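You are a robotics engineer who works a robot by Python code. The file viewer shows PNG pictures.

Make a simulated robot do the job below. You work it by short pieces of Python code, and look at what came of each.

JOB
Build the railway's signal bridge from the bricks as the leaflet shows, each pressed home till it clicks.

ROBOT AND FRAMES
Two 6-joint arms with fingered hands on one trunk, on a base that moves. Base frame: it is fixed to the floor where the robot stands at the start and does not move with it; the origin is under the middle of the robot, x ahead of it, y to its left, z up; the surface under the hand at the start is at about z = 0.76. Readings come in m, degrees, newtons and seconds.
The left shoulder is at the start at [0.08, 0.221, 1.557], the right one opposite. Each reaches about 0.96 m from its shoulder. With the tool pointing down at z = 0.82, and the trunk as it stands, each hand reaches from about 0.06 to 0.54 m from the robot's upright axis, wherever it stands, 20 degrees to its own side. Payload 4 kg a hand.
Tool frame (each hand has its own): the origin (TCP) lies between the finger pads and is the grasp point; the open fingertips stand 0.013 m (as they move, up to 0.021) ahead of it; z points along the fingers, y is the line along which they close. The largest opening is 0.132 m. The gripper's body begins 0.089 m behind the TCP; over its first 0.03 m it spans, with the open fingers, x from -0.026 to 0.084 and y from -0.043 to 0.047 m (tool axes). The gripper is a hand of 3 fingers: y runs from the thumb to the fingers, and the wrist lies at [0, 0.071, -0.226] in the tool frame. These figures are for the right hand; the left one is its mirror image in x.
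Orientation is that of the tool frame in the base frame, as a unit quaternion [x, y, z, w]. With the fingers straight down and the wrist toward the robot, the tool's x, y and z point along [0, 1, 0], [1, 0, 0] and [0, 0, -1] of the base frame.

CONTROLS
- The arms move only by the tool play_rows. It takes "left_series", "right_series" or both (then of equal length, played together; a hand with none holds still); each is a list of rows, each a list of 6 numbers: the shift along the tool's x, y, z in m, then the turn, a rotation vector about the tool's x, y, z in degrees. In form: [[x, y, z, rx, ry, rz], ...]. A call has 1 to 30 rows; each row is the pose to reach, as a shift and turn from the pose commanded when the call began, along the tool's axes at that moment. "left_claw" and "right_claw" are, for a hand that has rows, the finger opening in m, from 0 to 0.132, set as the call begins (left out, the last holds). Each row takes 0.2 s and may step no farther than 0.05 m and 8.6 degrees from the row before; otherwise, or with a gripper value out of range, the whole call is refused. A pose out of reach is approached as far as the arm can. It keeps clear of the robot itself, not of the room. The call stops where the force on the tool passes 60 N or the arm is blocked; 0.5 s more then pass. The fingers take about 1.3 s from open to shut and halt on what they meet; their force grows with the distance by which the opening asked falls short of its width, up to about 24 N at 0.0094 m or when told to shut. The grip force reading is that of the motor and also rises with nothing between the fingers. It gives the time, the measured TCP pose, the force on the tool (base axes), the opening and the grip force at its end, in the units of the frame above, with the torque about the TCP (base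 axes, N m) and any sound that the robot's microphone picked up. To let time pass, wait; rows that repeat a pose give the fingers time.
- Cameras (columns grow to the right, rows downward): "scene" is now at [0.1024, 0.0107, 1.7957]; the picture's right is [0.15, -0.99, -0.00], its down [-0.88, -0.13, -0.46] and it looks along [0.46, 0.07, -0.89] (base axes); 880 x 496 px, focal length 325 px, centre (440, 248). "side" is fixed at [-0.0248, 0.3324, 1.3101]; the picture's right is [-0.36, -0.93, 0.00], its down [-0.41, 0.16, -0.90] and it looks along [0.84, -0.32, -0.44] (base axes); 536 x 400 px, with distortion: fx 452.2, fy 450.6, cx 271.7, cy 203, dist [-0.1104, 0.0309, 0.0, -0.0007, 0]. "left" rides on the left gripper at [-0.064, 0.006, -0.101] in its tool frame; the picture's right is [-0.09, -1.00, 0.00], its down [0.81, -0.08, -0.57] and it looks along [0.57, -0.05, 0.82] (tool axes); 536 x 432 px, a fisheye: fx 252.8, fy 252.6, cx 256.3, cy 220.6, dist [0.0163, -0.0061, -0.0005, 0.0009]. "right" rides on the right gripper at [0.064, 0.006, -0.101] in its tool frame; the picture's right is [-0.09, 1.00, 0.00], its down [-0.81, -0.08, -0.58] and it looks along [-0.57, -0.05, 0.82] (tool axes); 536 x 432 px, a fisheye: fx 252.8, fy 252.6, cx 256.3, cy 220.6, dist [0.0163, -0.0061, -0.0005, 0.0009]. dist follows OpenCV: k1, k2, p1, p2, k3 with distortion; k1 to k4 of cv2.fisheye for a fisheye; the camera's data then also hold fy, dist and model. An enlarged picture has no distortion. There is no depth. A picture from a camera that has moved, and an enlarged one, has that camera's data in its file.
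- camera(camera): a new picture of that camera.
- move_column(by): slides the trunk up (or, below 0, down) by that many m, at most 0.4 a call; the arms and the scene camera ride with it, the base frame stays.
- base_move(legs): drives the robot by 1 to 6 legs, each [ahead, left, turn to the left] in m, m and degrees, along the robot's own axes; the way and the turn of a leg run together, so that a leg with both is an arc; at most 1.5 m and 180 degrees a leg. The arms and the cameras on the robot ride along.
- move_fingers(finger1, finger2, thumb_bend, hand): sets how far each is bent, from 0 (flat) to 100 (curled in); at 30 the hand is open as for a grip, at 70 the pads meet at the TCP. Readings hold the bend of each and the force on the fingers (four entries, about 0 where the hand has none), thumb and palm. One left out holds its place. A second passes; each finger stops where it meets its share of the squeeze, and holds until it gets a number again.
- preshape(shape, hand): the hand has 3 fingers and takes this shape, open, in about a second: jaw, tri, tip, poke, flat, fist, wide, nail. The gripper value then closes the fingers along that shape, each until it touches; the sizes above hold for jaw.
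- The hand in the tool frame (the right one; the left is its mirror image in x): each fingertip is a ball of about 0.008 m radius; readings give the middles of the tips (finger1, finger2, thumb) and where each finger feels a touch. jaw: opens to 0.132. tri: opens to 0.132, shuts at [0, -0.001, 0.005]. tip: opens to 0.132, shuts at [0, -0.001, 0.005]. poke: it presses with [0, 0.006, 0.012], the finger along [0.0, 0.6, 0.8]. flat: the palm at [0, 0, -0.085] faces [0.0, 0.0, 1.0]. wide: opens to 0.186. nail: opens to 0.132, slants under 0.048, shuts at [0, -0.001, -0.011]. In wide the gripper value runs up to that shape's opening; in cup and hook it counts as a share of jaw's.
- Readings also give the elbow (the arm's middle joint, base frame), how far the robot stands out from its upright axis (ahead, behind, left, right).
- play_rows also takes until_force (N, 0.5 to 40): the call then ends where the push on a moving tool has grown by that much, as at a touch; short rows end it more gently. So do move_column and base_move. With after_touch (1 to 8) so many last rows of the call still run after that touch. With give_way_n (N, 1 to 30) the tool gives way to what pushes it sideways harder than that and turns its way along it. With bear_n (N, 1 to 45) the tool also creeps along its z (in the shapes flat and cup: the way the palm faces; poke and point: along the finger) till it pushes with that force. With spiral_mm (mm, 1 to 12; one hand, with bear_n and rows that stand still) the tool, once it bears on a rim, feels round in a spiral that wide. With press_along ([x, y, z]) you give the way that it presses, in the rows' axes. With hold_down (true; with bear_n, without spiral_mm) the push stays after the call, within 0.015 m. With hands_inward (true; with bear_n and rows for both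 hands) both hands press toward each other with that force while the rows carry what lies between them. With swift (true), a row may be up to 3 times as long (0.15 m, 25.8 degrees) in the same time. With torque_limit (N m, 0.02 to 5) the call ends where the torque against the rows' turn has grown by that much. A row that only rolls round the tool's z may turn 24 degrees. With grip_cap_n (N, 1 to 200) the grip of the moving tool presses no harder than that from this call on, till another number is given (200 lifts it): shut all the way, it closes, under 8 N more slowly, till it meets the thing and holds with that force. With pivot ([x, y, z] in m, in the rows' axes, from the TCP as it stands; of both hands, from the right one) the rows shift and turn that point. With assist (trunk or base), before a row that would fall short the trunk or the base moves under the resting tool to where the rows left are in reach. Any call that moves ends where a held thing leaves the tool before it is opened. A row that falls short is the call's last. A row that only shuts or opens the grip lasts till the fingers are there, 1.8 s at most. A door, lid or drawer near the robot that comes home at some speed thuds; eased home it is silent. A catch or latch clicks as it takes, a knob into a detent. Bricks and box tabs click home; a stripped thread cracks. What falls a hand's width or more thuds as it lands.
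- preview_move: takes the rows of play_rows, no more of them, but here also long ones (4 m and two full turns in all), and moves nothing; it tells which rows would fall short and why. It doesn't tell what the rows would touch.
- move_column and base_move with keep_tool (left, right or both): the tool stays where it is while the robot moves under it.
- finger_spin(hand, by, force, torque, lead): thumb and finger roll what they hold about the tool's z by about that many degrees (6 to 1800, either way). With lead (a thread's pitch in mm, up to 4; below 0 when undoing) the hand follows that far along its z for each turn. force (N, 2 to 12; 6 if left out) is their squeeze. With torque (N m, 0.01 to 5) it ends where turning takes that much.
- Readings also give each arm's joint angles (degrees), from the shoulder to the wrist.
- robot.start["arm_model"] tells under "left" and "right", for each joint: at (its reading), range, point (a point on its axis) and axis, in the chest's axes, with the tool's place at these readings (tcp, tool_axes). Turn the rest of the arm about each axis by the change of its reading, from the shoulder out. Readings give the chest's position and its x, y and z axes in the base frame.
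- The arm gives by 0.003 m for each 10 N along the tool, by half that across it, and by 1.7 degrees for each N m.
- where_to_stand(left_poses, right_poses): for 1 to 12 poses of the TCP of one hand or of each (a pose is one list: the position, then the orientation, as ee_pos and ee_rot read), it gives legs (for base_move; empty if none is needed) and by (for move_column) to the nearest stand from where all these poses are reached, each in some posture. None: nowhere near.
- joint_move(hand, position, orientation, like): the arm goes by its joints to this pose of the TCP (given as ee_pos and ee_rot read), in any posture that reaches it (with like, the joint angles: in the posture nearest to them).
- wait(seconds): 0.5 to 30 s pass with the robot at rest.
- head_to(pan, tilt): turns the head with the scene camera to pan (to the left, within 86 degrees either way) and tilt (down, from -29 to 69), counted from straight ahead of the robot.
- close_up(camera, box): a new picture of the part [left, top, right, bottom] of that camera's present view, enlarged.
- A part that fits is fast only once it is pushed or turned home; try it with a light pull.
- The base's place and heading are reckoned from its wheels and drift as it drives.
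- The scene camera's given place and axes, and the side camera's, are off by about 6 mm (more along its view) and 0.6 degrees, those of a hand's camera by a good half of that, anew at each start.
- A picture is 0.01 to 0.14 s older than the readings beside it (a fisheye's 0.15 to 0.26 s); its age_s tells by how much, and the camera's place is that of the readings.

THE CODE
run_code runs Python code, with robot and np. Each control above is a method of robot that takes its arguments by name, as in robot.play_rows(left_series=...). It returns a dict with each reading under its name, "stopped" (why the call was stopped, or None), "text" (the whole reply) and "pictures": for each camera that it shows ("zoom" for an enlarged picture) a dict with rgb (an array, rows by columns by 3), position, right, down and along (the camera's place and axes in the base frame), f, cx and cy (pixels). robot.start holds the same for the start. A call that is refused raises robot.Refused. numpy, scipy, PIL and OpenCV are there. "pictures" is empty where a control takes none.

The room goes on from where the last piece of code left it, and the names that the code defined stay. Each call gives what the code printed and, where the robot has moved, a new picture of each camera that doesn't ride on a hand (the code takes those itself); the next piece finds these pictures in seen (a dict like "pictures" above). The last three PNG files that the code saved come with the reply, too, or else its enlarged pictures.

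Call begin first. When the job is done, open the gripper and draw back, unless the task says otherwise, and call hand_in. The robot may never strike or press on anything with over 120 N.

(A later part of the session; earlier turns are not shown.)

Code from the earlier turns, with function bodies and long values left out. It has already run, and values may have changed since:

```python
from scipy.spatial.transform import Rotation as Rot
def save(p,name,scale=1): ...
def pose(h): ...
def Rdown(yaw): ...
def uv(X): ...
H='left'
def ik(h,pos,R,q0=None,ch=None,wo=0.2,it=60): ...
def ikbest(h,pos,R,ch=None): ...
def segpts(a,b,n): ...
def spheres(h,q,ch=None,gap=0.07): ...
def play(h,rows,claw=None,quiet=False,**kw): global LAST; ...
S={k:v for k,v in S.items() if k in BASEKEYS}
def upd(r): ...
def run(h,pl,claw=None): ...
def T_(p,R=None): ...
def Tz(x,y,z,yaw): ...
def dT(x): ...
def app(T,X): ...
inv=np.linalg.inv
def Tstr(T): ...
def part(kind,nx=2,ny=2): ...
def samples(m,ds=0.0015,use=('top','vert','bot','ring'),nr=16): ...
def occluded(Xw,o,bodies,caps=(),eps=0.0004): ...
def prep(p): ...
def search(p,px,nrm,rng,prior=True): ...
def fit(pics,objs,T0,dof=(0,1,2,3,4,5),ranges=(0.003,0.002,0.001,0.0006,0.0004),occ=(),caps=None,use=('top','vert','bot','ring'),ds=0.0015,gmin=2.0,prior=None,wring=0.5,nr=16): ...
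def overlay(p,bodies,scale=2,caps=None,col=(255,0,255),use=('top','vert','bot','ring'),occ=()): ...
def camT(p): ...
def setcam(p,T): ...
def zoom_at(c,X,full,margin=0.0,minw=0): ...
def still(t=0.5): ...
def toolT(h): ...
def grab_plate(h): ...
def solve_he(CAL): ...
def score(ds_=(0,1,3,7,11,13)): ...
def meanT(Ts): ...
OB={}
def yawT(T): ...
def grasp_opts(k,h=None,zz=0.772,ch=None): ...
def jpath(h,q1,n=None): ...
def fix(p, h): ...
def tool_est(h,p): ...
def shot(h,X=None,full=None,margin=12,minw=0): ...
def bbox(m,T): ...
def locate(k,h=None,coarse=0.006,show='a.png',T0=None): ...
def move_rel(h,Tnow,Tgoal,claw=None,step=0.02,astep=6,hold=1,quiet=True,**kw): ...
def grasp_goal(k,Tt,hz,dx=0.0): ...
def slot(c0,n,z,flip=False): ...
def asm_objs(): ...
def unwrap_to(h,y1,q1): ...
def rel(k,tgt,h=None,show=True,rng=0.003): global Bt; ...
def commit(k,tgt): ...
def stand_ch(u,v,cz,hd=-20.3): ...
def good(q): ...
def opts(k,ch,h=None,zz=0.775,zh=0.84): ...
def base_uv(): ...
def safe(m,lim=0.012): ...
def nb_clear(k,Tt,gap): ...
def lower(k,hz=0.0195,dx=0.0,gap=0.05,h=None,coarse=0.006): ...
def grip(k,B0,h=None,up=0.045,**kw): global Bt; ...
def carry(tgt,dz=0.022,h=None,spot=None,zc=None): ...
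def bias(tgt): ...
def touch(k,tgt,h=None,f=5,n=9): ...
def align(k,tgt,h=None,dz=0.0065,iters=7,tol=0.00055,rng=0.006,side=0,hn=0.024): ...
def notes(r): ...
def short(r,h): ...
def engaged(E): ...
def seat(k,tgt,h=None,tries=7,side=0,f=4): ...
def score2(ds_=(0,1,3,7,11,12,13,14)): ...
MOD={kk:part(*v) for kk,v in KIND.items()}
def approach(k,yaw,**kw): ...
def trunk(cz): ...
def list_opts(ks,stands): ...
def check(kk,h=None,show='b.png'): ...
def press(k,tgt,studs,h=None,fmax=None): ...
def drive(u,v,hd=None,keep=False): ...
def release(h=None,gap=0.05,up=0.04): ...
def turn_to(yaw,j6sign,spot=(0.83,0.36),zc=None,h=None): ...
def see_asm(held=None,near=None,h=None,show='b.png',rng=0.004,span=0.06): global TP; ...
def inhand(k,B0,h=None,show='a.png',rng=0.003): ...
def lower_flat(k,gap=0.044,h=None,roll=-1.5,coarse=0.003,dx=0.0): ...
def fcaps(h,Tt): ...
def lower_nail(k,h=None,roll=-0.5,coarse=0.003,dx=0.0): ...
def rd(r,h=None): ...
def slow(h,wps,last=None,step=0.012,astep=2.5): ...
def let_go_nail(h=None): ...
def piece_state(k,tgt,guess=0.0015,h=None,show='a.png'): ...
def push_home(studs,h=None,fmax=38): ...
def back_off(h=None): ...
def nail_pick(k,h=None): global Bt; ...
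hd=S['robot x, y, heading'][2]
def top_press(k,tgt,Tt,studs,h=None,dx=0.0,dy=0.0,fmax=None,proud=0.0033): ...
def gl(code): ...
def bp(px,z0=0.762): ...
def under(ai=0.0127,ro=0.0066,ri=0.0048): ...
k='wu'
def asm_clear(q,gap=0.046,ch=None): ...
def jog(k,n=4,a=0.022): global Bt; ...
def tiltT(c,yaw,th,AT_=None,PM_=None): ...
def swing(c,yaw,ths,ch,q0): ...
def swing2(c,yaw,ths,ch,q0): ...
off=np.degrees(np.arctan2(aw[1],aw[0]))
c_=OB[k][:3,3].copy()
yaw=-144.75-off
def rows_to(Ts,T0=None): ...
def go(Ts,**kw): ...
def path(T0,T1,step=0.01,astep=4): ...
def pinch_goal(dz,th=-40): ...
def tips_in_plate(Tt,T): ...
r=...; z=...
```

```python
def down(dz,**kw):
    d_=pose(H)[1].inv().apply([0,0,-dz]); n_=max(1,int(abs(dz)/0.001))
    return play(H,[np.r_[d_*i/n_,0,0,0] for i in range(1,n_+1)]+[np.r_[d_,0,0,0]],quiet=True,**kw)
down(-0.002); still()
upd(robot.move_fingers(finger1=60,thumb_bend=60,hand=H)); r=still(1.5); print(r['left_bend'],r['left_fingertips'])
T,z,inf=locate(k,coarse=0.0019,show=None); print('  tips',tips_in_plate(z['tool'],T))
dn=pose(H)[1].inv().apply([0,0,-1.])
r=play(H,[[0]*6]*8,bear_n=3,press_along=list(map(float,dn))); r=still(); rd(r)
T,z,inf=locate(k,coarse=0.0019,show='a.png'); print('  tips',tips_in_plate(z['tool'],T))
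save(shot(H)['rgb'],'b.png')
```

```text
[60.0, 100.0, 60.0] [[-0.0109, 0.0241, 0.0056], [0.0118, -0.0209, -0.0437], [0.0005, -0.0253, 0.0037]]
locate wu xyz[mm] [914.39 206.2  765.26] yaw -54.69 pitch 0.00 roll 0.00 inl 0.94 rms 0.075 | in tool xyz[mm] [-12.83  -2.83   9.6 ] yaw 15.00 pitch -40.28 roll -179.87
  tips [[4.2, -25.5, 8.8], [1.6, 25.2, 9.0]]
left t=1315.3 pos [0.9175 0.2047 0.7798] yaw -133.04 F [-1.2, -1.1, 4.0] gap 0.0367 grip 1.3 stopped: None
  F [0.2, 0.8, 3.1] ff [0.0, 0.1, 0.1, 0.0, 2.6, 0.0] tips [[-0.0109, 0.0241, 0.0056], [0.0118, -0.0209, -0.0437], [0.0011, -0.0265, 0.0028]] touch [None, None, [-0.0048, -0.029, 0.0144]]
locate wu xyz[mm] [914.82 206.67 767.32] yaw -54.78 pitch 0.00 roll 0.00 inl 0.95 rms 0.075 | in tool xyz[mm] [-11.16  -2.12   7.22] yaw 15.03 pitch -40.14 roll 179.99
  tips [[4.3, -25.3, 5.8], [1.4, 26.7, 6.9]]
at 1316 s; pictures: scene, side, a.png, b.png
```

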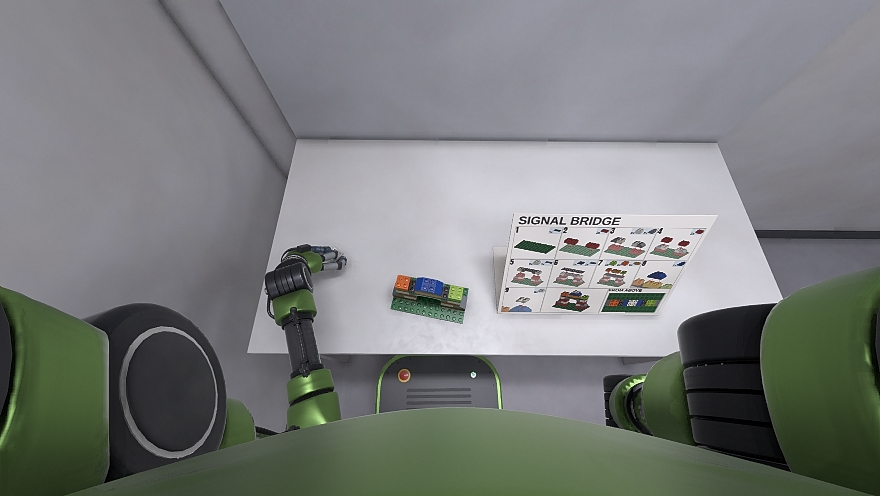

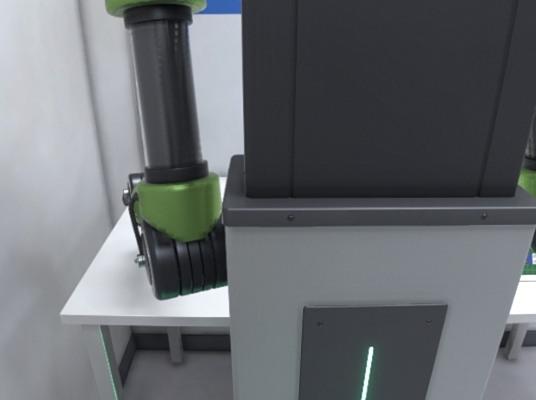

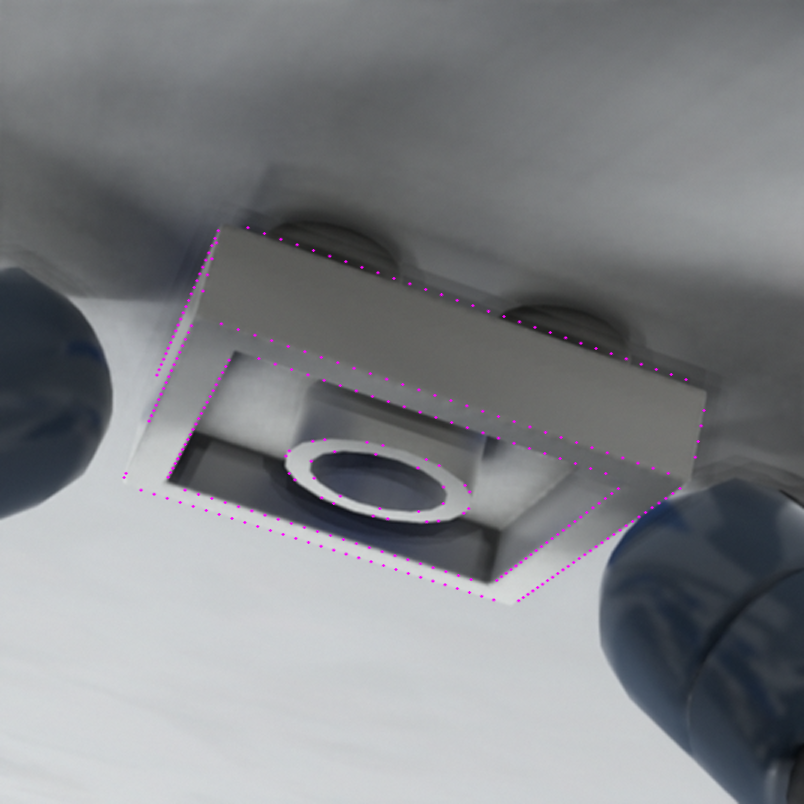

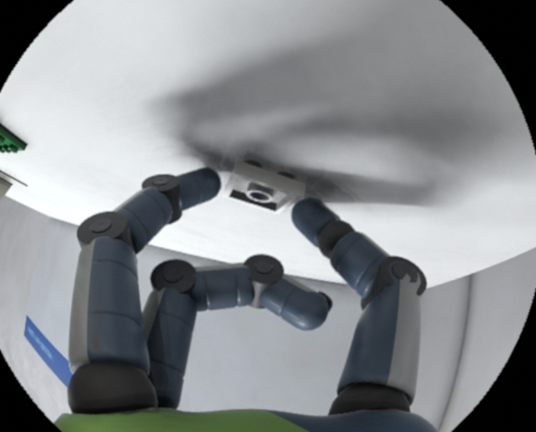

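```python
down(-0.003); still()
d_=pose(H)[1].inv().apply(OB[k][:3,:3]@np.array([-0.005,0,0])); play(H,[np.r_[d_,0,0,0]]*2,quiet=True,grip_cap_n=6); still()
dn=pose(H)[1].inv().apply([0,0,-1.])
r=play(H,[[0]*6]*10,bear_n=4,press_along=list(map(float,dn))); r=still(); rd(r)
T,z,inf=locate(k,coarse=0.0019,show=None); print('  tips',tips_in_plate(z['tool'],T)); B0=inv(z['tool'])@T
r=upd(robot.move_fingers(finger1=68,thumb_bend=68,hand=H)); r=still(1.5); rd(r); print(r['left_bend'])
Bt,inf=inhand(k,B0,show='a.png'); print('  tips',tips_in_plate(np.eye(4),Bt))
down(-0.005); r=still(); rd(r)
Bt,inf=inhand(k,Bt,show='c.png'); print('  tips',tips_in_plate(np.eye(4),Bt))
```

```text
left t=1321.4 pos [0.9139 0.2092 0.7787] yaw -132.93 F [1.1, 1.3, 4.6] gap 0.036 grip 1.8 stopped: None
  F [1.5, 0.7, 4.3] ff [0.0, 0.0, 0.1, 0.1, 4.4, 0.1] tips [[-0.0109, 0.0241, 0.0056], [0.0118, -0.0209, -0.0437], [-0.0001, -0.0247, 0.0049]] touch [None, None, [-0.0046, -0.0271, 0.0145]]
locate wu xyz[mm] [913.98 206.26 765.48] yaw -54.80 pitch 0.00 roll 0.00 inl 0.93 rms 0.065 | in tool xyz[mm] [-7.44  0.84 11.95] yaw 15.16 pitch -40.29 roll 179.70
  tips [[-2.0, -23.4, 6.5], [-4.2, 26.5, 5.8]]
  F [-0.7, 0.5, 4.7] ff [2.5, 0.1, 0.0, 0.0, 5.1, 0.1] tips [[-0.0123, 0.0196, 0.0073], [0.0118, -0.0209, -0.0437], [-0.0001, -0.0241, 0.0039]] touch [[-0.0126, 0.0162, 0.0108], None, [-0.0046, -0.0236, 0.0125]]
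[62.0, 100.0, 62.0]
in hand xyz[mm] [-7.12 -1.79 11.91] yaw 14.99 pitch -40.45 roll -179.72 inl 0.96 rms 0.077 sd [0.39 0.09 0.15 0.26 0.18 0.28]
  tips [[-2.6, -22.0, 4.0], [-4.4, 23.4, 6.6]]
  F [0.4, 0.6, 1.4] ff [1.5, 0.0, 0.0, 0.0, 1.4, 0.0] tips [[-0.0123, 0.0196, 0.0073], [0.0118, -0.0209, -0.0437], [0.0002, -0.0252, 0.0072]] touch [[-0.0103, 0.0129, 0.0069], None, [-0.0023, -0.0185, 0.0077]]
in hand xyz[mm] [-7.43 -1.79 13.21] yaw 17.50 pitch -41.13 roll 176.20 inl 0.98 rms 0.076 sd [0.42 0.12 0.16 0.26 0.18 0.29]
  tips [[-2.5, -22.2, 4.2], [-3.8, 24.3, 6.3]]
at 1327 s; pictures: scene, side, a.png, c.png
```

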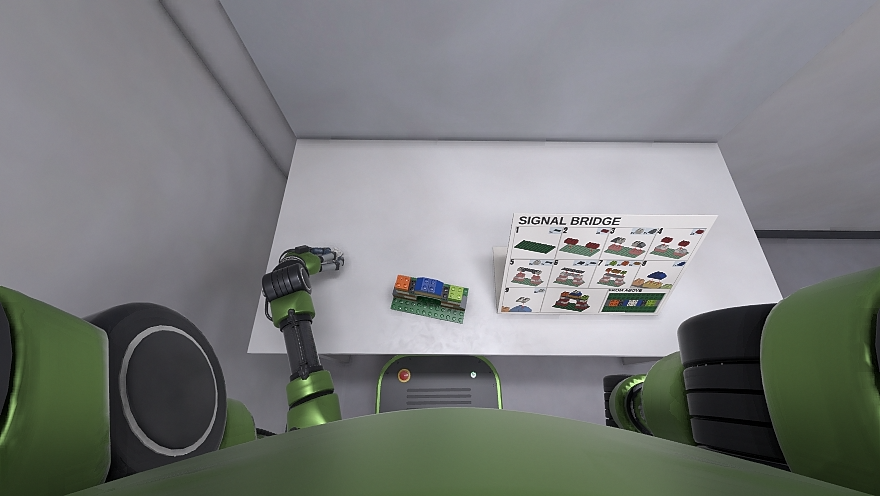

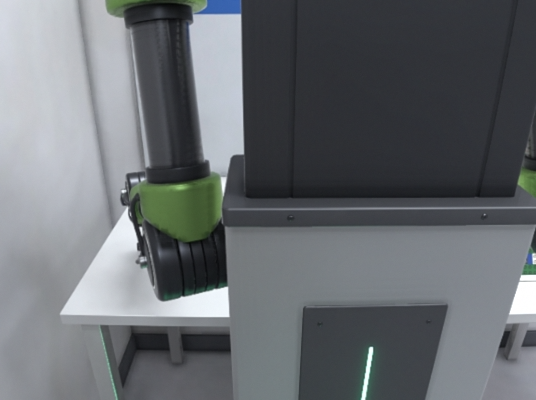

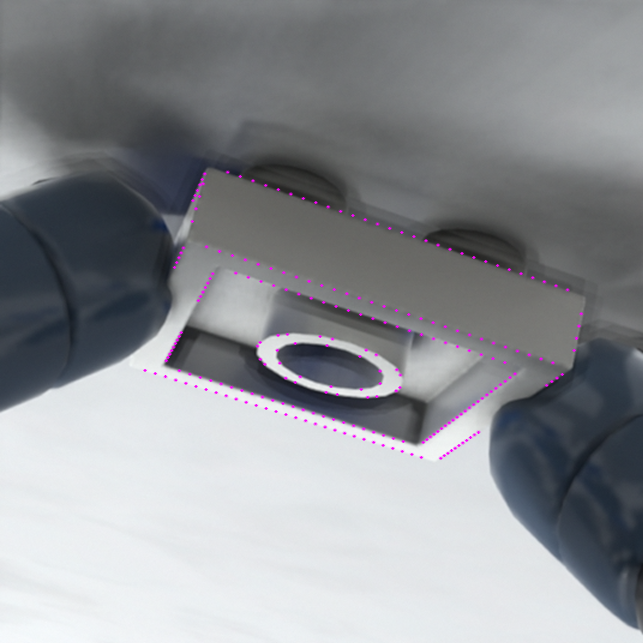

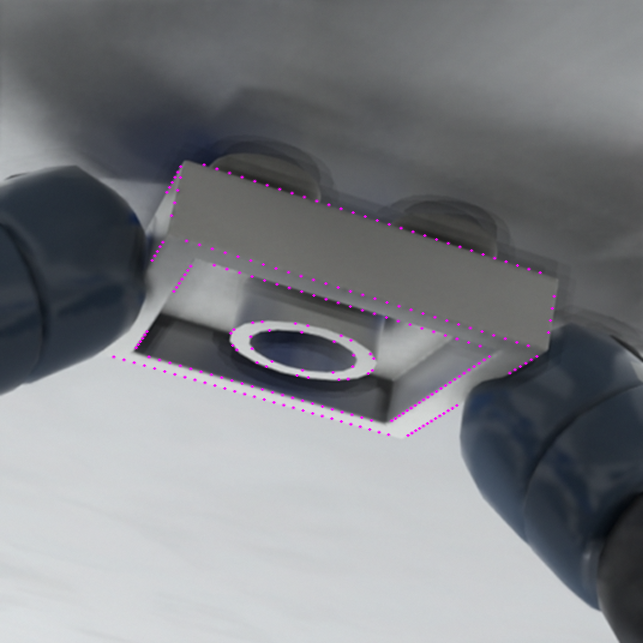

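```python
PP=np.array([-0.003,0,0.005]); YW=yawT(OB[k]); CC=app(OB[k],PP[None])[0]
def plate_at(phi,hz,sh=0.0):
    R=Rot.from_euler('z',YW,degrees=True)*Rot.from_euler('y',phi,degrees=True)
    c=np.r_[CC[:2],0.7615+hz]+sh*np.array([np.cos(np.radians(YW)),np.sin(np.radians(YW)),0])
    return T_(c-R.apply(PP),R)
def state():
    global Bt
    Bt,inf=inhand(k,Bt,show='c.png'); Tt=shot(H)['tool']; W=Tt@Bt; Rl=Rot.from_euler('z',-YW,degrees=True).as_matrix()@W[:3,:3]
    phi=np.degrees(np.arctan2(-Rl[2,0],Rl[0,0])); low=app(W,MOD[k]['V'])[:,2].min()-0.7615
    print('  phi %.1f axis tilt %.1f lowest corner %.1f mm'%(phi,np.degrees(np.arcsin(Rl[2,1])),low*1000),'tips',tips_in_plate(np.eye(4),Bt),'ff',S['left_finger forces']); return Tt,W,phi
Ts=path(T_(*pose(H)),plate_at(0,0.026)@inv(Bt),step=0.006)+[plate_at(4*i,0.026)@inv(Bt) for i in range(1,12)]
print(robot.preview_move(left_series=rows_to(Ts+[plate_at(p_,0.024)@inv(Bt) for p_ in (60,75,92)]))['text'][:300])
r=go(Ts); print(r['stopped']); Tt,W,phi=state()
```

```text
left hand would fall short: row 3 (row 3: the arm would meet the robot's body; short by 0.004 m and 1.0 degrees; another posture of the arm reaches the last pose; with assist the robot looks for a place from which the rows are in reach)
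left fingertips at the last pose, as now bent (base frame): [[0
   >> left hand out of reach, approached as far as the arm can: row 3 (row 3: the arm would meet the robot's body; short by 0.005 m and 1.0 degrees)
None
in hand xyz[mm] [-7.51 -1.83 13.07] yaw 17.55 pitch -41.03 roll 176.11 inl 0.96 rms 0.078 sd [0.42 0.12 0.16 0.27 0.17 0.3 ]
  phi -0.1 axis tilt -0.9 lowest corner 16.7 mm tips [[-2.4, -22.2, 4.1], [-3.6, 24.2, 6.3]] ff [1.4, 0.0, 0.0, 0.1, 1.4, 0.0]
at 1328 s; pictures: scene, side, c.png
```

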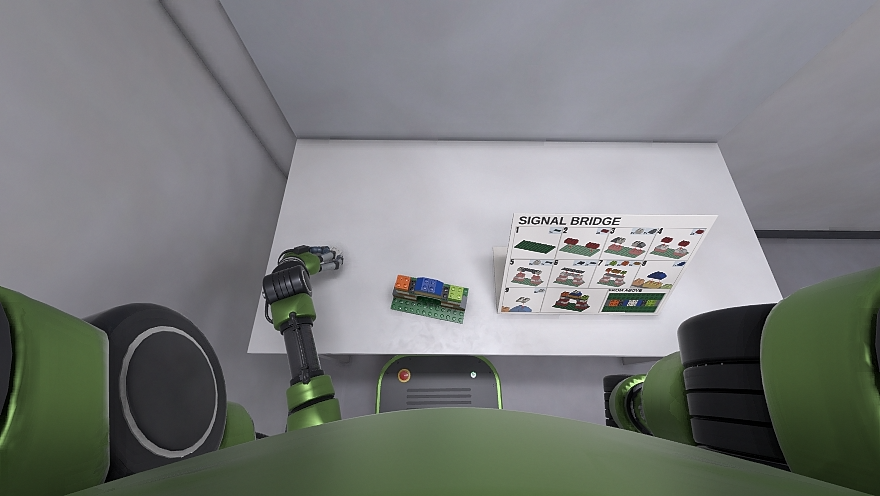

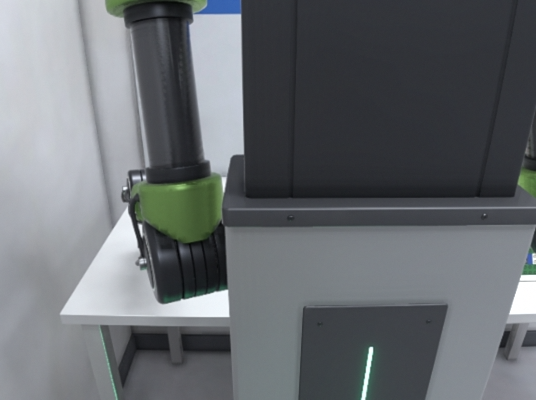

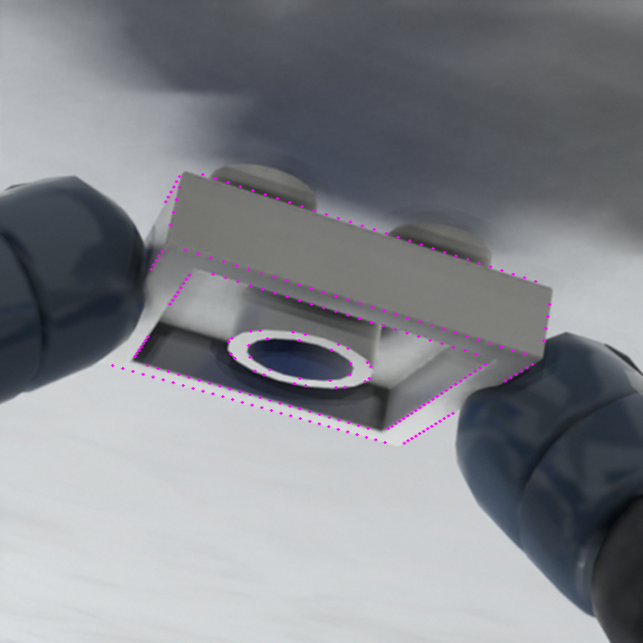

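```python
Ts=[plate_at(4*i,0.022+0.004*min(1,i/6))@inv(Bt) for i in range(1,12)]
txt=robot.preview_move(left_series=rows_to(Ts+[plate_at(p_,0.024)@inv(Bt) for p_ in (60,75,92)]))['text']; print(txt[:300])
assert 'every row' in txt
r=go(Ts); print(r['stopped']); Tt,W,phi=state()
```

```text
every row is in reach
left fingertips at the last pose, as now bent (base frame): [[0.893, 0.197, 0.785], [0.957, 0.182, 0.809], [0.932, 0.223, 0.786]]
None
in hand xyz[mm] [-7.59 -1.85 13.16] yaw 17.37 pitch -40.51 roll 175.80 inl 0.96 rms 0.07 sd [0.42 0.12 0.16 0.23 0.16 0.29]
  phi 43.8 axis tilt 0.0 lowest corner 9.1 mm tips [[-2.4, -22.2, 4.1], [-3.5, 24.2, 6.6]] ff [1.4, 0.0, 0.0, 0.0, 1.3, 0.0]
at 1331 s; pictures: scene, side, c.png
```

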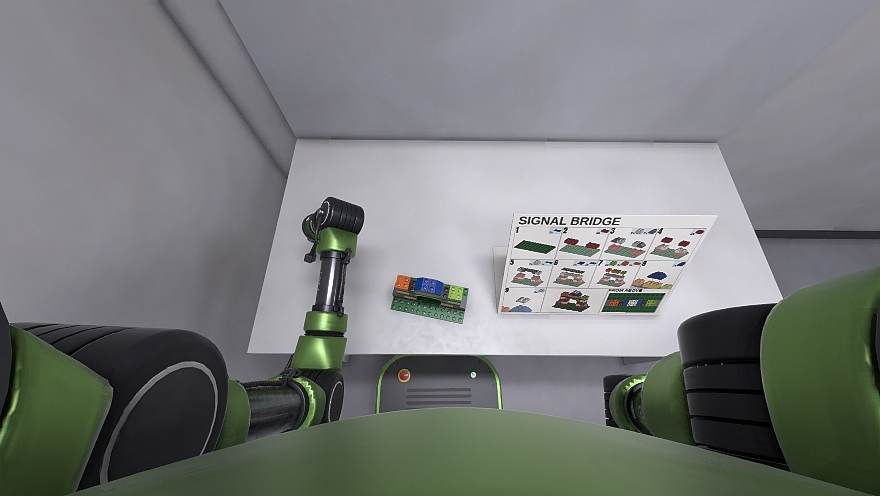

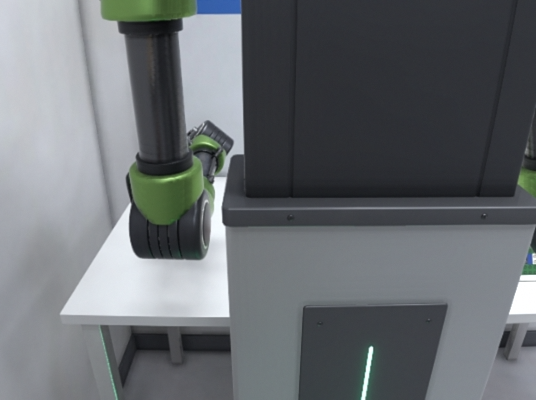

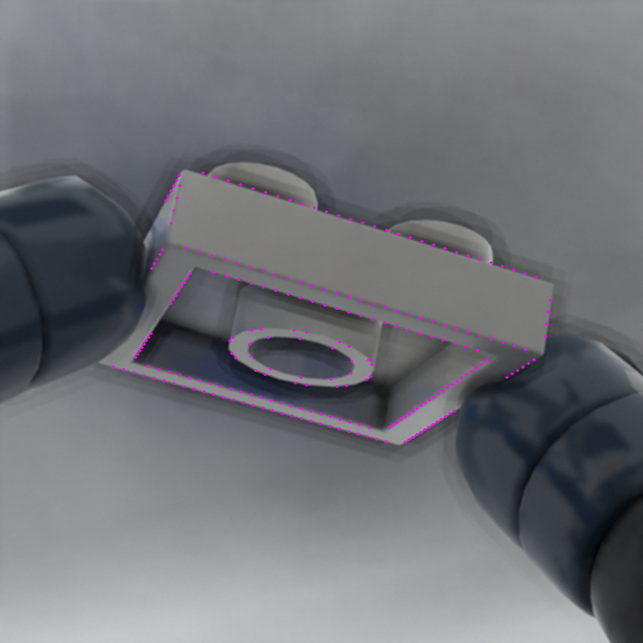

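```python
q=np.array(S['left_joint angles'],float)
for p_ in (60,75,90,96,102,108):
    T=plate_at(p_,0.022)@inv(Bt); q,e=ik(H,T[:3,3],Rot.from_matrix(T[:3,:3]),q)
    L=spheres(H,q,None,0.03); print(p_,np.round(q).astype(int).tolist(),'%.4f'%e,asm_clear(q,0.03),{n_:round(min(l[0][2]-l[1]-0.7615 for l in L if l[2]==n_),3) for n_ in('wrist','fore')},'curled',round(app(T,np.array([[0.012,0.03,-0.028],[0.012,-0.005,-0.028]]))[:,2].min()-0.011-0.7615,4))
Ts=[plate_at(p_,0.026)@inv(Bt) for p_ in np.arange(47,93,3.0)]
r=go(Ts); print(r['stopped'],S['left_joint angles']); Tt,W,phi=state()
save(shot(H)['rgb'],'b.png')
```

```text
60 [-8, 3, 0, 89, -51, -94, -113] 0.0000 (0.09, 'orange', 'fore') {'wrist': np.float64(0.085), 'fore': np.float64(0.17)} curled 0.0343
75 [-11, 11, 0, 73, -57, -100, -116] 0.0000 (0.074, 'orange', 'fore') {'wrist': np.float64(0.068), 'fore': np.float64(0.137)} curled 0.0243
90 [-13, 21, 0, 51, -63, -103, -116] 0.0000 (0.066, 'orange', 'fore') {'wrist': np.float64(0.045), 'fore': np.float64(0.092)} curled 0.0133
96 [-14, 27, 0, 39, -64, -104, -114] 0.0000 (0.071, 'orange', 'fore') {'wrist': np.float64(0.034), 'fore': np.float64(0.071)} curled 0.0088
102 [-14, 37, 0, 16, -64, -102, -107] 0.0099 (0.091, 'orange', 'fore') {'wrist': np.float64(0.024), 'fore': np.float64(0.052)} curled 0.0044
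108 [-14, 31, 0, 26, -67, -108, -115] 0.0260 (0.071, 'orange', 'fore') {'wrist': np.float64(0.03), 'fore': np.float64(0.048)} curled -0.0
None [-13.1, 20.9, 0.0, 51.7, -64.0, -104.6, -117.5]
in hand xyz[mm] [-7.3  -1.84 13.61] yaw 17.37 pitch -40.05 roll 175.64 inl 0.94 rms 0.06 sd [0.4  0.12 0.16 0.22 0.16 0.29]
  phi 91.6 axis tilt 0.0 lowest corner 6.9 mm tips [[-2.8, -22.3, 4.2], [-4.0, 24.1, 6.9]] ff [1.3, 0.0, 0.0, 0.0, 1.2, 0.0]
at 1335 s; pictures: scene, side, c.png, b.png
```

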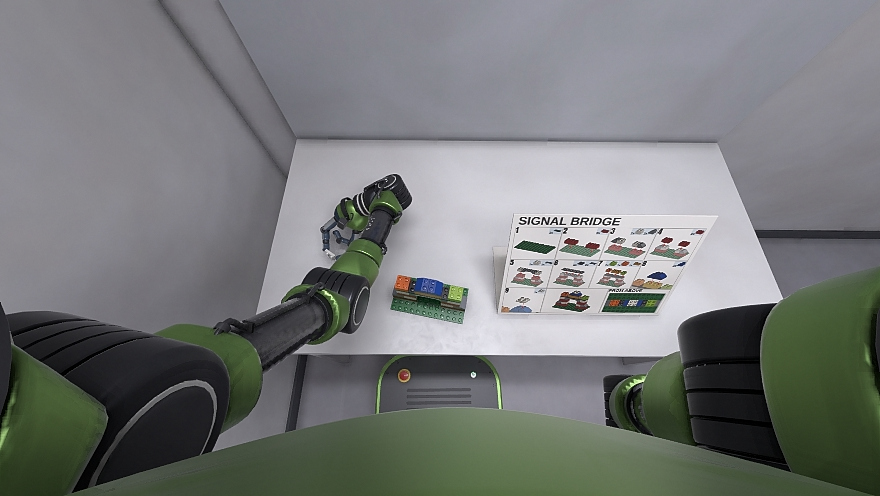

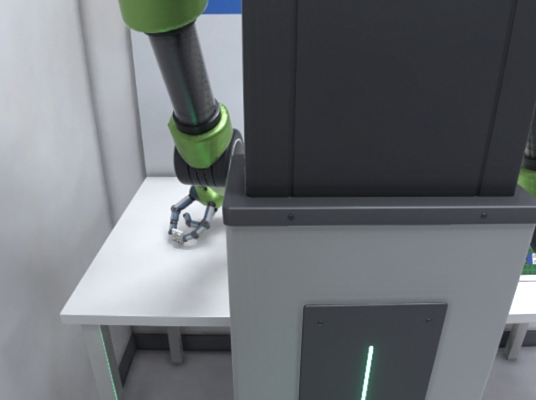

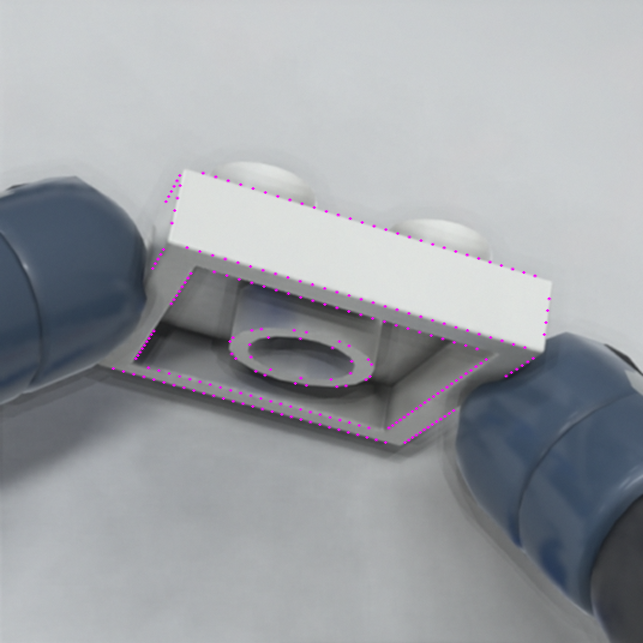

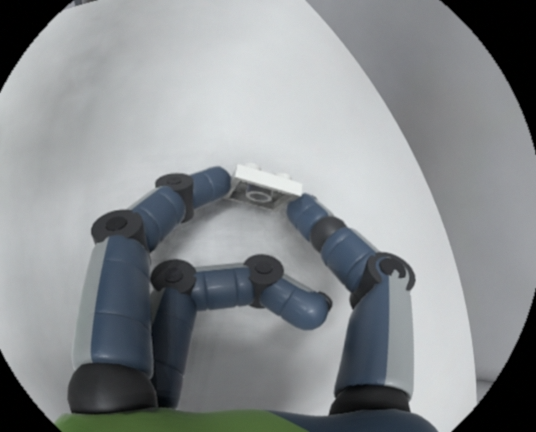

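```python
def shift(dw,**kw):
    d_=pose(H)[1].inv().apply(dw); n_=max(1,int(np.ceil(np.linalg.norm(dw)/0.0015)))
    r=play(H,[np.r_[d_*i/n_,0,0,0] for i in range(1,n_+1)]+[np.r_[d_,0,0,0]],quiet=True,**kw); still(); return r
EX=np.array([np.cos(np.radians(YW)),np.sin(np.radians(YW)),0])
def state2(guesses=(0,8,16,24)):
    global Bt
    m=MOD[k]; full=shot(H); z=shot(H,bbox(m,full['tool']@Bt),full,20); best=None
    for g_ in guesses:
        for dx_ in (0,-0.0012):
            T0=z['tool']@Bt@T_(PP)@T_([dx_,0,0],Rot.from_euler('y',g_,degrees=True))@T_(-PP)
            T,inf=fit(z,m,T0,ranges=(0.0015,0.001,0.0006,0.0004,0.0004,0.0003),ds=0.001)
            if best is None or inf['inl']-inf['rms']>best[1]['inl']-best[1]['rms']: best=(T,inf)
    W,inf=best; Bt=inv(z['tool'])@W; save(overlay(z,[(m,W)],1.2),'c.png')
    Rl=Rot.from_euler('z',-YW,degrees=True).as_matrix()@W[:3,:3]
    phi=np.degrees(np.arctan2(-Rl[2,0],Rl[0,0])); low=app(W,m['V'])[:,2].min()-0.7615
    print('  phi %.1f axis tilt %.1f lowest corner %.1f mm inl %.2f'%(phi,np.degrees(np.arcsin(Rl[2,1])),low*1000,inf['inl']),'tips',tips_in_plate(np.eye(4),Bt),'ff',S['left_finger forces'],S['left_ft_force']); return z['tool'],W,phi,low
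shift([0,0,-0.0055],until_force=2); Tt,W,phi,low=state2((0,))
shift([0,0,-max(0,low)-0.0003],until_force=2); Tt,W,phi,low=state2((0,6,-6))
shift(EX*0.005+[0,0,-0.0007]); Tt,W,phi,low=state2()
r=robot.close_up(camera='side',box=[140,195,230,262]); save(r['pictures']['zoom']['rgb'],'b.png')
```

```text
phi 91.6 axis tilt 0.2 lowest corner 2.0 mm inl 0.96 tips [[-2.9, -22.3, 4.2], [-4.1, 24.1, 6.9]] ff [1.3, 0.0, 0.1, 0.1, 1.2, 0.0] [-0.4, -0.1, 0.2]
  phi 91.7 axis tilt 0.3 lowest corner -0.2 mm inl 0.95 tips [[-2.9, -22.3, 4.3], [-4.0, 24.1, 6.9]] ff [1.3, 0.0, 0.0, 0.0, 1.3, 0.0] [-0.1, 0.4, 0.7]
  phi 102.5 axis tilt 0.4 lowest corner -1.4 mm inl 0.97 tips [[-2.5, -22.5, 4.3], [-4.2, 23.9, 7.4]] ff [1.4, 0.0, 0.1, 0.0, 1.2, 0.0] [-0.3, -0.6, 1.4]
at 1340 s; pictures: scene, side, c.png, b.png
```

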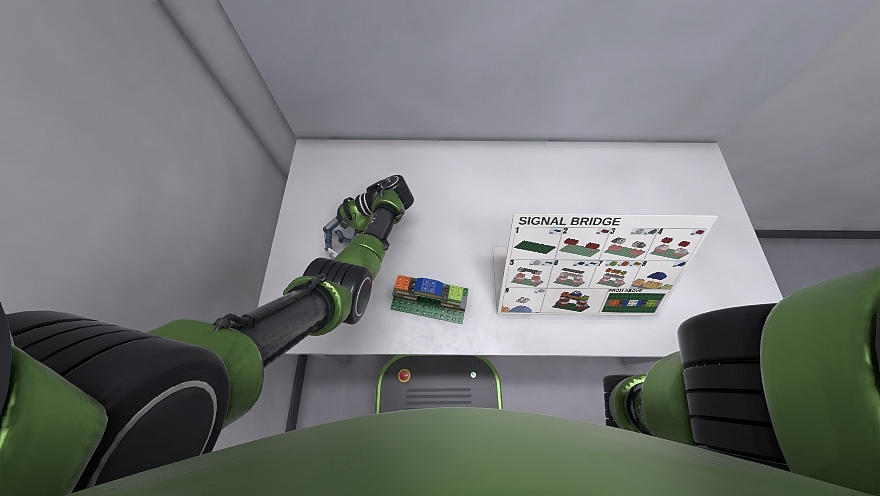

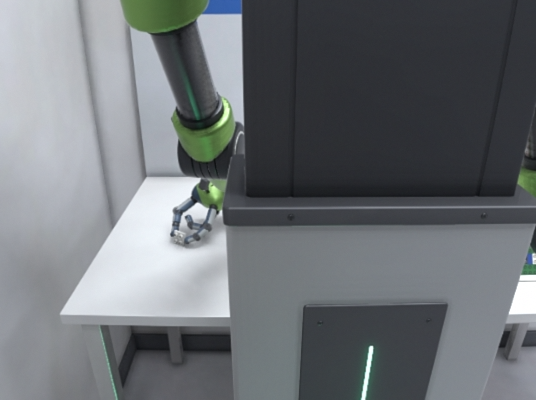

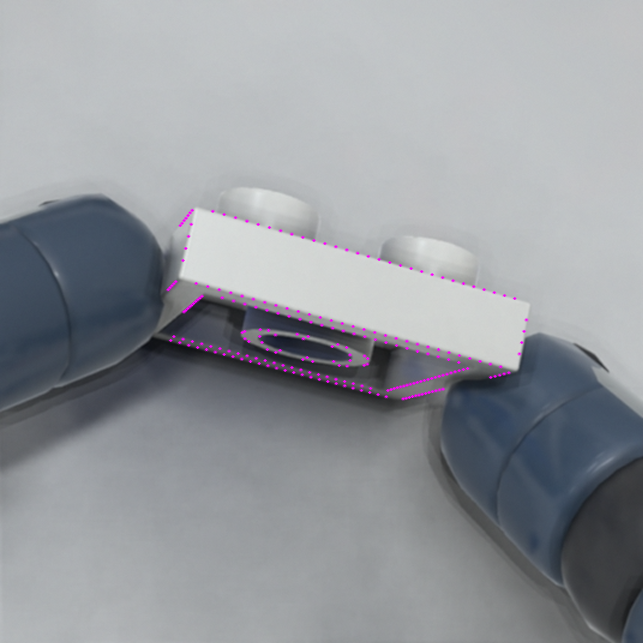

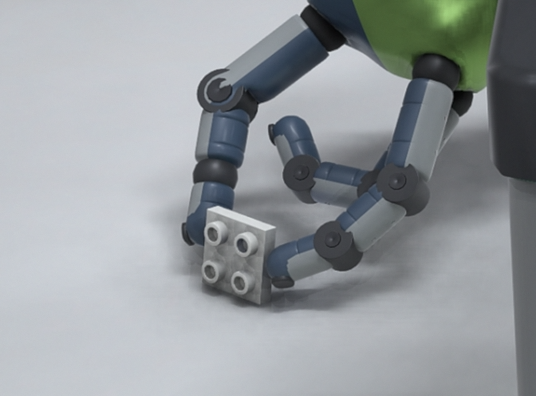

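```python
shift(EX*0.005+[0,0,-0.0010]); Tt,W,phi,low=state2()
if S['left_finger forces'][0]>0.5:
    shift(EX*0.004+[0,0,-0.0022]); Tt,W,phi,low=state2()
r=robot.close_up(camera='side',box=[140,195,230,262]); save(r['pictures']['zoom']['rgb'],'b.png')
```

```text
left t=1341.3 pos [0.9221 0.1942 0.7769] yaw -137.94 F [-0.6, 0.3, 0.1] gap 0.0275 grip 0.1 stopped: stopped in row 5 (left hand): the held thing left the tool; the commanded pose is now the measured one
  phi 131.9 axis tilt 5.6 lowest corner -2.8 mm inl 0.33 tips [[-6.9, -22.8, -0.2], [-10.0, 19.6, 8.8]] ff [0.0, 0.0, 0.0, 0.0, 0.1, 0.0] [-0.7, -0.8, 0.2]
at 1342 s; pictures: scene, side, c.png, b.png
```

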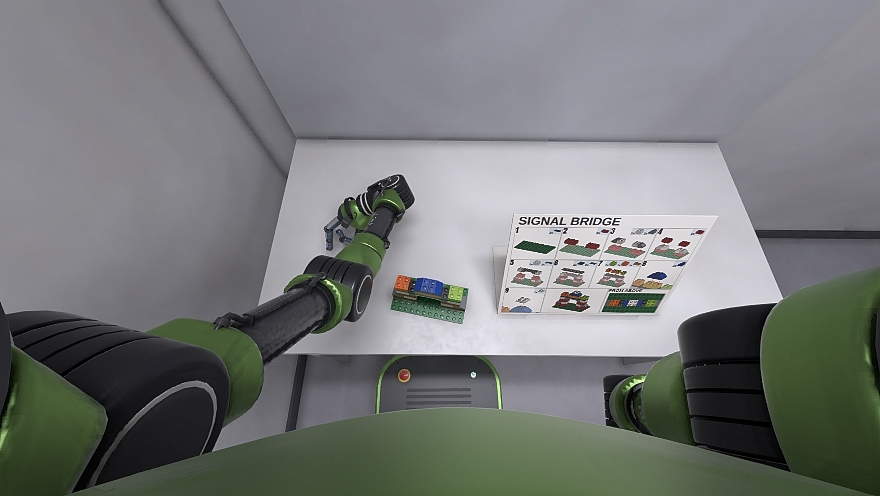

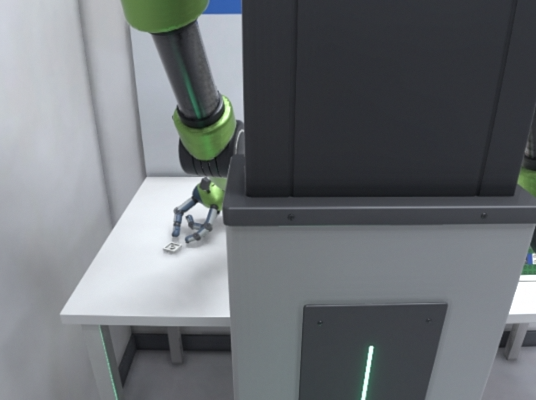

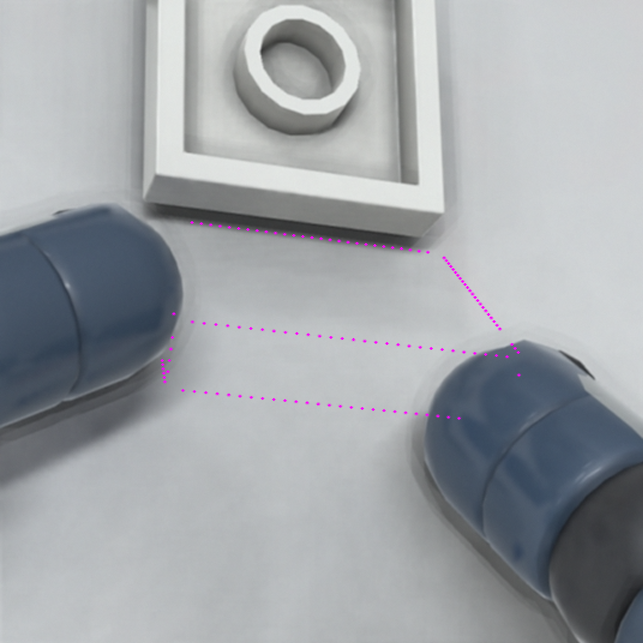

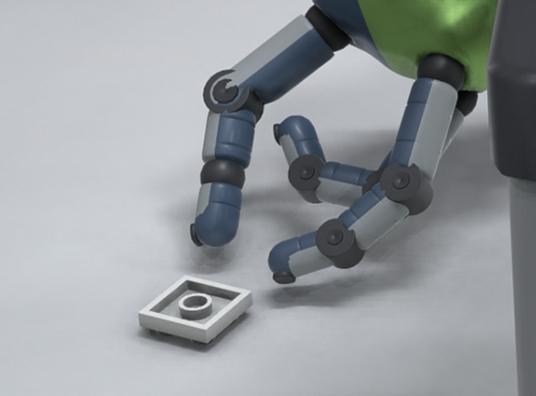

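```python
upd(robot.move_fingers(finger1=57.5,thumb_bend=57.5,hand=H)); still(1.0)
shift([0,0,0.025])
yaw=YW-90-off
c_=np.r_[CC[:2],0.812]
Ts=path(T_(*pose(H)),tiltT(c_,yaw,48),step=0.01)+[tiltT(c_-EX*0.025*i/10+[0,0,0.001*i],yaw,48-4.8*i) for i in range(1,11)]
r=go(Ts); print(r['stopped'])
full=shot(H); save(full['rgb'],'b.png')
```

```text
None
at 1352 s; pictures: scene, side, b.png
```

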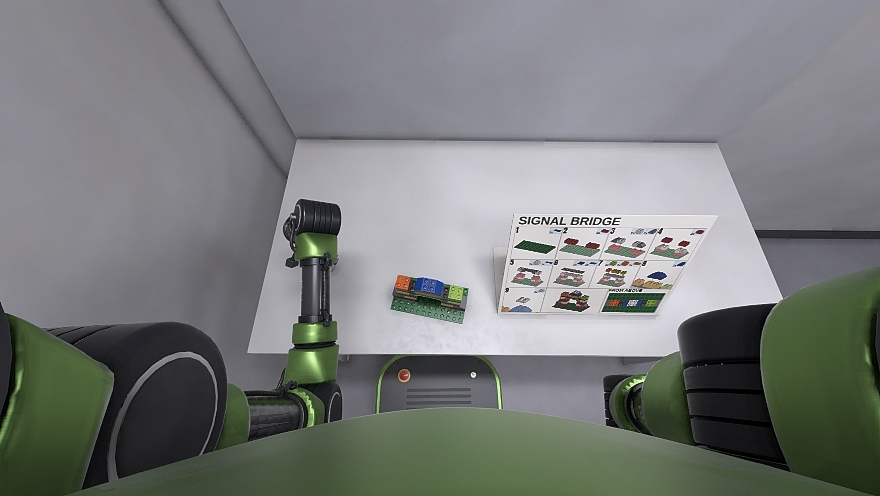

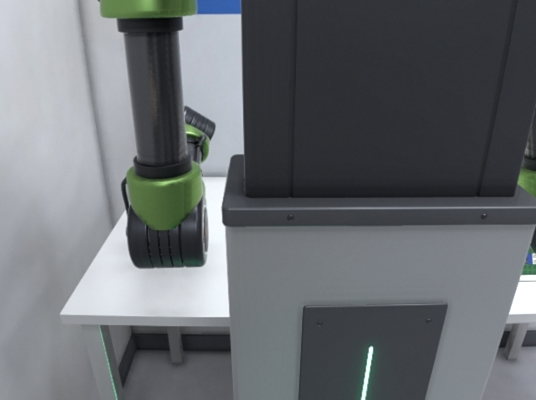

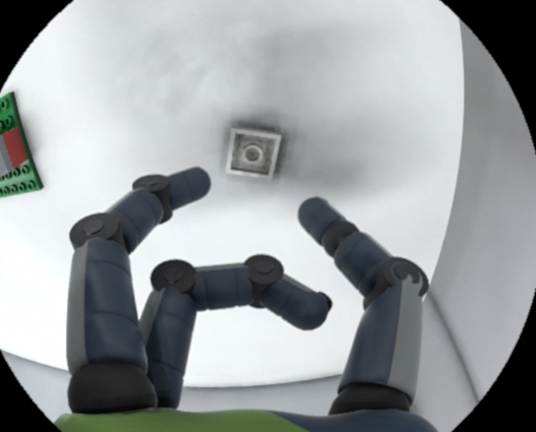

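```python
Tt=full['tool']; c_=bp((254,154),0.7722)
OB[k]=Tz(c_[0],c_[1],0.7658,YW+10)
T,z,inf=locate(k,coarse=0.004); print(uv(T[:3,3]))
c_=T[:3,3].copy(); c_[2]=0.7697; yaw=yawT(T)-90-off; print(yaw)
for u_ in (0.30,0.33,0.36):
  for v_ in (0.14,0.19,0.24):
    for z_ in (1.36,1.386):
        ch=stand_ch(u_,v_,z_,hd)
        for q0 in ikbest(H,c_,Rdown(yaw),ch):
            Q1,e1,m1=swing2(c_,yaw,[0,-10,-20,-30,-40],ch,q0); Q2,e2,m2=swing2(c_,yaw,[0,10,20,30,40,51],ch,q0); Q=np.r_[Q1[::-1],Q2]
            if max(e1,e2)<0.001: print((u_,v_,z_),'dq %.0f'%np.abs(np.diff(Q,axis=0)).max(),np.round(Q[0]).astype(int).tolist(),np.round(Q[-1]).astype(int).tolist(),{a:float(min(m1[a],m2[a])) for a in('wrist','cam','struct')})
```

```text
locate wu xyz[mm] [892.55 230.08 765.47] yaw -43.89 pitch 0.00 roll 0.00 inl 0.93 rms 0.081 | in tool xyz[mm] [-8.83  2.97 60.41] yaw 4.19 pitch -0.09 roll 179.97
[0.7508 0.5347 0.7655]
-118.63140554885436
(0.3, 0.14, 1.36) dq 21 [33, -15, 0, 107, -3, -46, -117] [2, 31, 0, 39, -63, -102, -116] {'wrist': 0.04, 'cam': 0.027, 'struct': 0.047}
(0.3, 0.14, 1.386) dq 31 [33, -14, 0, 102, -3, -42, -117] [2, 38, 0, 21, -61, -97, -107] {'wrist': 0.04, 'cam': 0.027, 'struct': 0.06}
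(0.3, 0.19, 1.36) dq 21 [24, -19, 0, 110, -12, -46, -104] [-3, 31, 0, 39, -60, -107, -114] {'wrist': 0.04, 'cam': 0.027, 'struct': 0.054}
(0.3, 0.19, 1.386) dq 30 [24, -18, 0, 105, -12, -42, -103] [-3, 37, 0, 23, -58, -101, -105] {'wrist': 0.04, 'cam': 0.027, 'struct': 0.066}
(0.3, 0.24, 1.36) dq 22 [13, -21, 0, 111, -21, -49, -90] [-8, 32, 0, 37, -57, -110, -110] {'wrist': 0.04, 'cam': 0.027, 'struct': 0.064}
(0.3, 0.24, 1.386) dq 37 [13, -21, 0, 107, -23, -45, -88] [-8, 41, 0, 15, -54, -103, -99] {'wrist': 0.04, 'cam': 0.027, 'struct': 0.075}
(0.33, 0.14, 1.36) dq 16 [37, -18, 0, 109, 1, -45, -122] [3, 23, 0, 51, -64, -104, -121] {'wrist': 0.04, 'cam': 0.027, 'struct': 0.038}
(0.33, 0.14, 1.386) dq 20 [37, -18, 0, 105, 1, -41, -122] [3, 26, 0, 42, -62, -101, -115] {'wrist': 0.04, 'cam': 0.027, 'struct': 0.052}
(0.33, 0.19, 1.36) dq 17 [27, -23, 0, 113, -9, -45, -108] [-3, 23, 0, 52, -62, -109, -118] {'wrist': 0.04, 'cam': 0.027, 'struct': 0.046}
(0.33, 0.19, 1.386) dq 20 [27, -22, 0, 108, -9, -41, -107] [-3, 26, 0, 42, -60, -106, -113] {'wrist': 0.04, 'cam': 0.027, 'struct': 0.059}
(0.33, 0.24, 1.386) dq 21 [15, -25, 0, 110, -22, -43, -90] [-9, 27, 0, 41, -57, -110, -109] {'wrist': 0.04, 'cam': 0.027, 'struct': 0.069}
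(0.36, 0.14, 1.36) dq 15 [41, -22, 0, 112, 6, -45, -128] [3, 17, 0, 61, -65, -105, -124] {'wrist': 0.04, 'cam': 0.027, 'struct': 0.028}
(0.36, 0.14, 1.386) dq 16 [41, -21, 0, 107, 6, -40, -129] [3, 19, 0, 53, -63, -103, -119] {'wrist': 0.04, 'cam': 0.027, 'struct': 0.045}
(0.36, 0.19, 1.36) dq 14 [31, -27, 0, 115, -5, -43, -114] [-3, 17, 0, 61, -63, -111, -121] {'wrist': 0.04, 'cam': 0.027, 'struct': 0.038}
(0.36, 0.19, 1.386) dq 16 [31, -26, 0, 110, -5, -39, -113] [-3, 19, 0, 54, -61, -108, -116] {'wrist': 0.04, 'cam': 0.027, 'struct': 0.053}
at 1352 s; pictures: a.png
```

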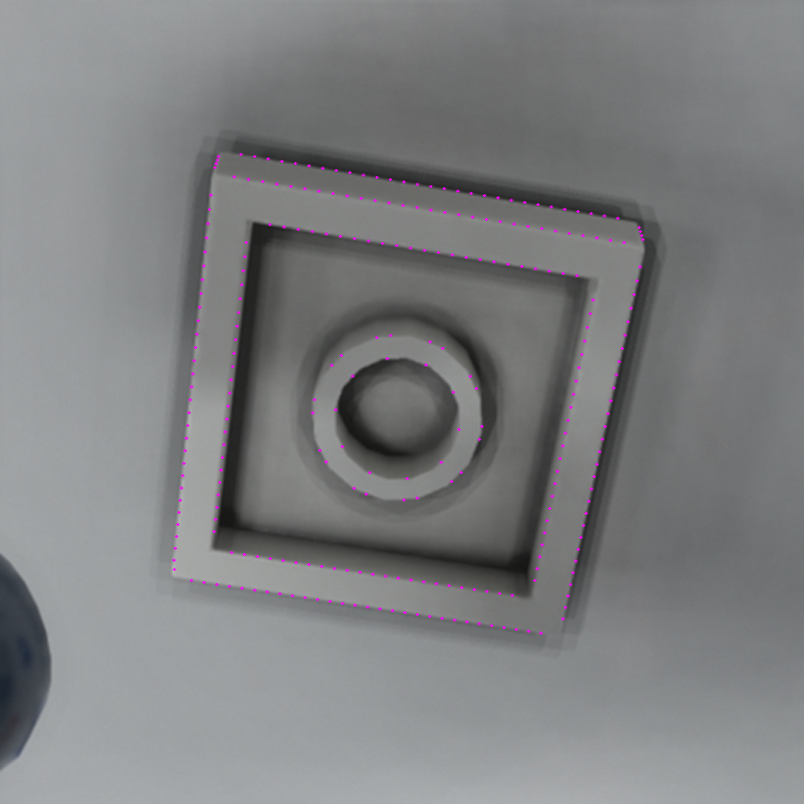

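```python
drive(0.315,0.165,keep=True)
Ts=path(T_(*pose(H)),tiltT(c_+[0,0,0.05],yaw,0))+[tiltT(c_+[0,0,0.05-0.025*i/10],yaw,-4*i) for i in range(1,11)]
txt=robot.preview_move(left_series=rows_to(Ts+[tiltT(c_+[0,0,dz],yaw,th) for dz,th in [(0,-40),(0.015,-40),(0.02,-20),(0.02,0),(0.02,20),(0.02,40),(0.02,52),(0.008,52)]]))['text']; print(txt[:300])
assert 'every row' in txt
r=go(Ts); print(r['stopped'],S['left_joint angles'])
def pinch_goal(dz,th=-40,dx=-0.002):
    T=OB[k]; return tiltT(app(T,np.array([[dx,0,0.0046+dz]]))[0],yawT(T)-90-off,th)
T,z,inf=locate(k,coarse=0.004,show=None)
move_rel(H,z['tool'],pinch_goal(0.014),until_force=3); still()
upd(robot.move_fingers(finger1=59,thumb_bend=59.5,hand=H)); r=still(1.5); print(r['left_bend'],r['left_fingertips'])
for i in range(4):
    T,z,inf=locate(k,coarse=0.0019,show='a.png'); tp=np.array(tips_in_plate(z['tool'],T)); print('  tips',tp.tolist(),S['left_ft_force'])
    err=np.array([-2.0,0,9.5 if i else 13])-tp.mean(0)
    if i and np.abs(err).max()<0.9: break
    shift(T[:3,:3]@err/1000,until_force=2.5)
```

```text
base [0.3093 0.1642] -19.4 None hand [0.7597 0.5346 0.8256]
every row is in reach
left fingertips at the last pose, as now bent (base frame): [[0.872, 0.207, 0.776], [0.942, 0.215, 0.799], [0.912, 0.251, 0.78]]
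None [29.7, -18.5, 0.0, 109.6, -5.0, -45.6, -113.4]
locate wu xyz[mm] [893.62 228.93 765.63] yaw -44.16 pitch 0.00 roll 0.00 inl 0.99 rms 0.075 | in tool xyz[mm] [-24.24  -6.22  27.78] yaw 15.20 pitch -39.86 roll -179.87
[59.0, 100.0, 59.0] [[-0.0115, 0.026, 0.0047], [0.0118, -0.0209, -0.0437], [0.0004, -0.0272, 0.0041]]
locate wu xyz[mm] [892.87 230.56 765.8 ] yaw -43.81 pitch 0.00 roll 0.00 inl 0.99 rms 0.067 | in tool xyz[mm] [-15.16  -3.59  19.02] yaw 15.64 pitch -40.26 roll 179.58
  tips [[-0.5, -27.6, 18.2], [-3.1, 26.8, 17.2]] [0.3, 0.0, 0.5]
locate wu xyz[mm] [893.03 229.78 765.47] yaw -44.01 pitch 0.00 roll 0.00 inl 0.98 rms 0.07 | in tool xyz[mm] [-13.08  -1.87  16.34] yaw 15.76 pitch -40.27 roll 179.46
  tips [[-0.6, -26.5, 14.5], [-3.3, 27.9, 13.5]] [0.2, 0.3, -0.5]
locate wu xyz[mm] [892.93 230.62 766.78] yaw -43.97 pitch 0.00 roll 0.00 inl 0.98 rms 0.067 | in tool xyz[mm] [-10.84  -1.71  13.6 ] yaw 15.75 pitch -40.22 roll 179.50
  tips [[-0.5, -26.9, 11.0], [-3.2, 27.5, 10.0]] [0.5, -0.3, -0.4]
locate wu xyz[mm] [893.86 229.45 766.18] yaw -43.87 pitch 0.00 roll 0.00 inl 0.98 rms 0.07 | in tool xyz[mm] [-9.68 -2.33 12.9 ] yaw 15.66 pitch -40.26 roll 179.63
  tips [[-0.8, -27.8, 9.9], [-3.4, 26.6, 8.8]] [0.2, -0.4, 0.5]
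at 1366 s; pictures: scene, side, a.png
```

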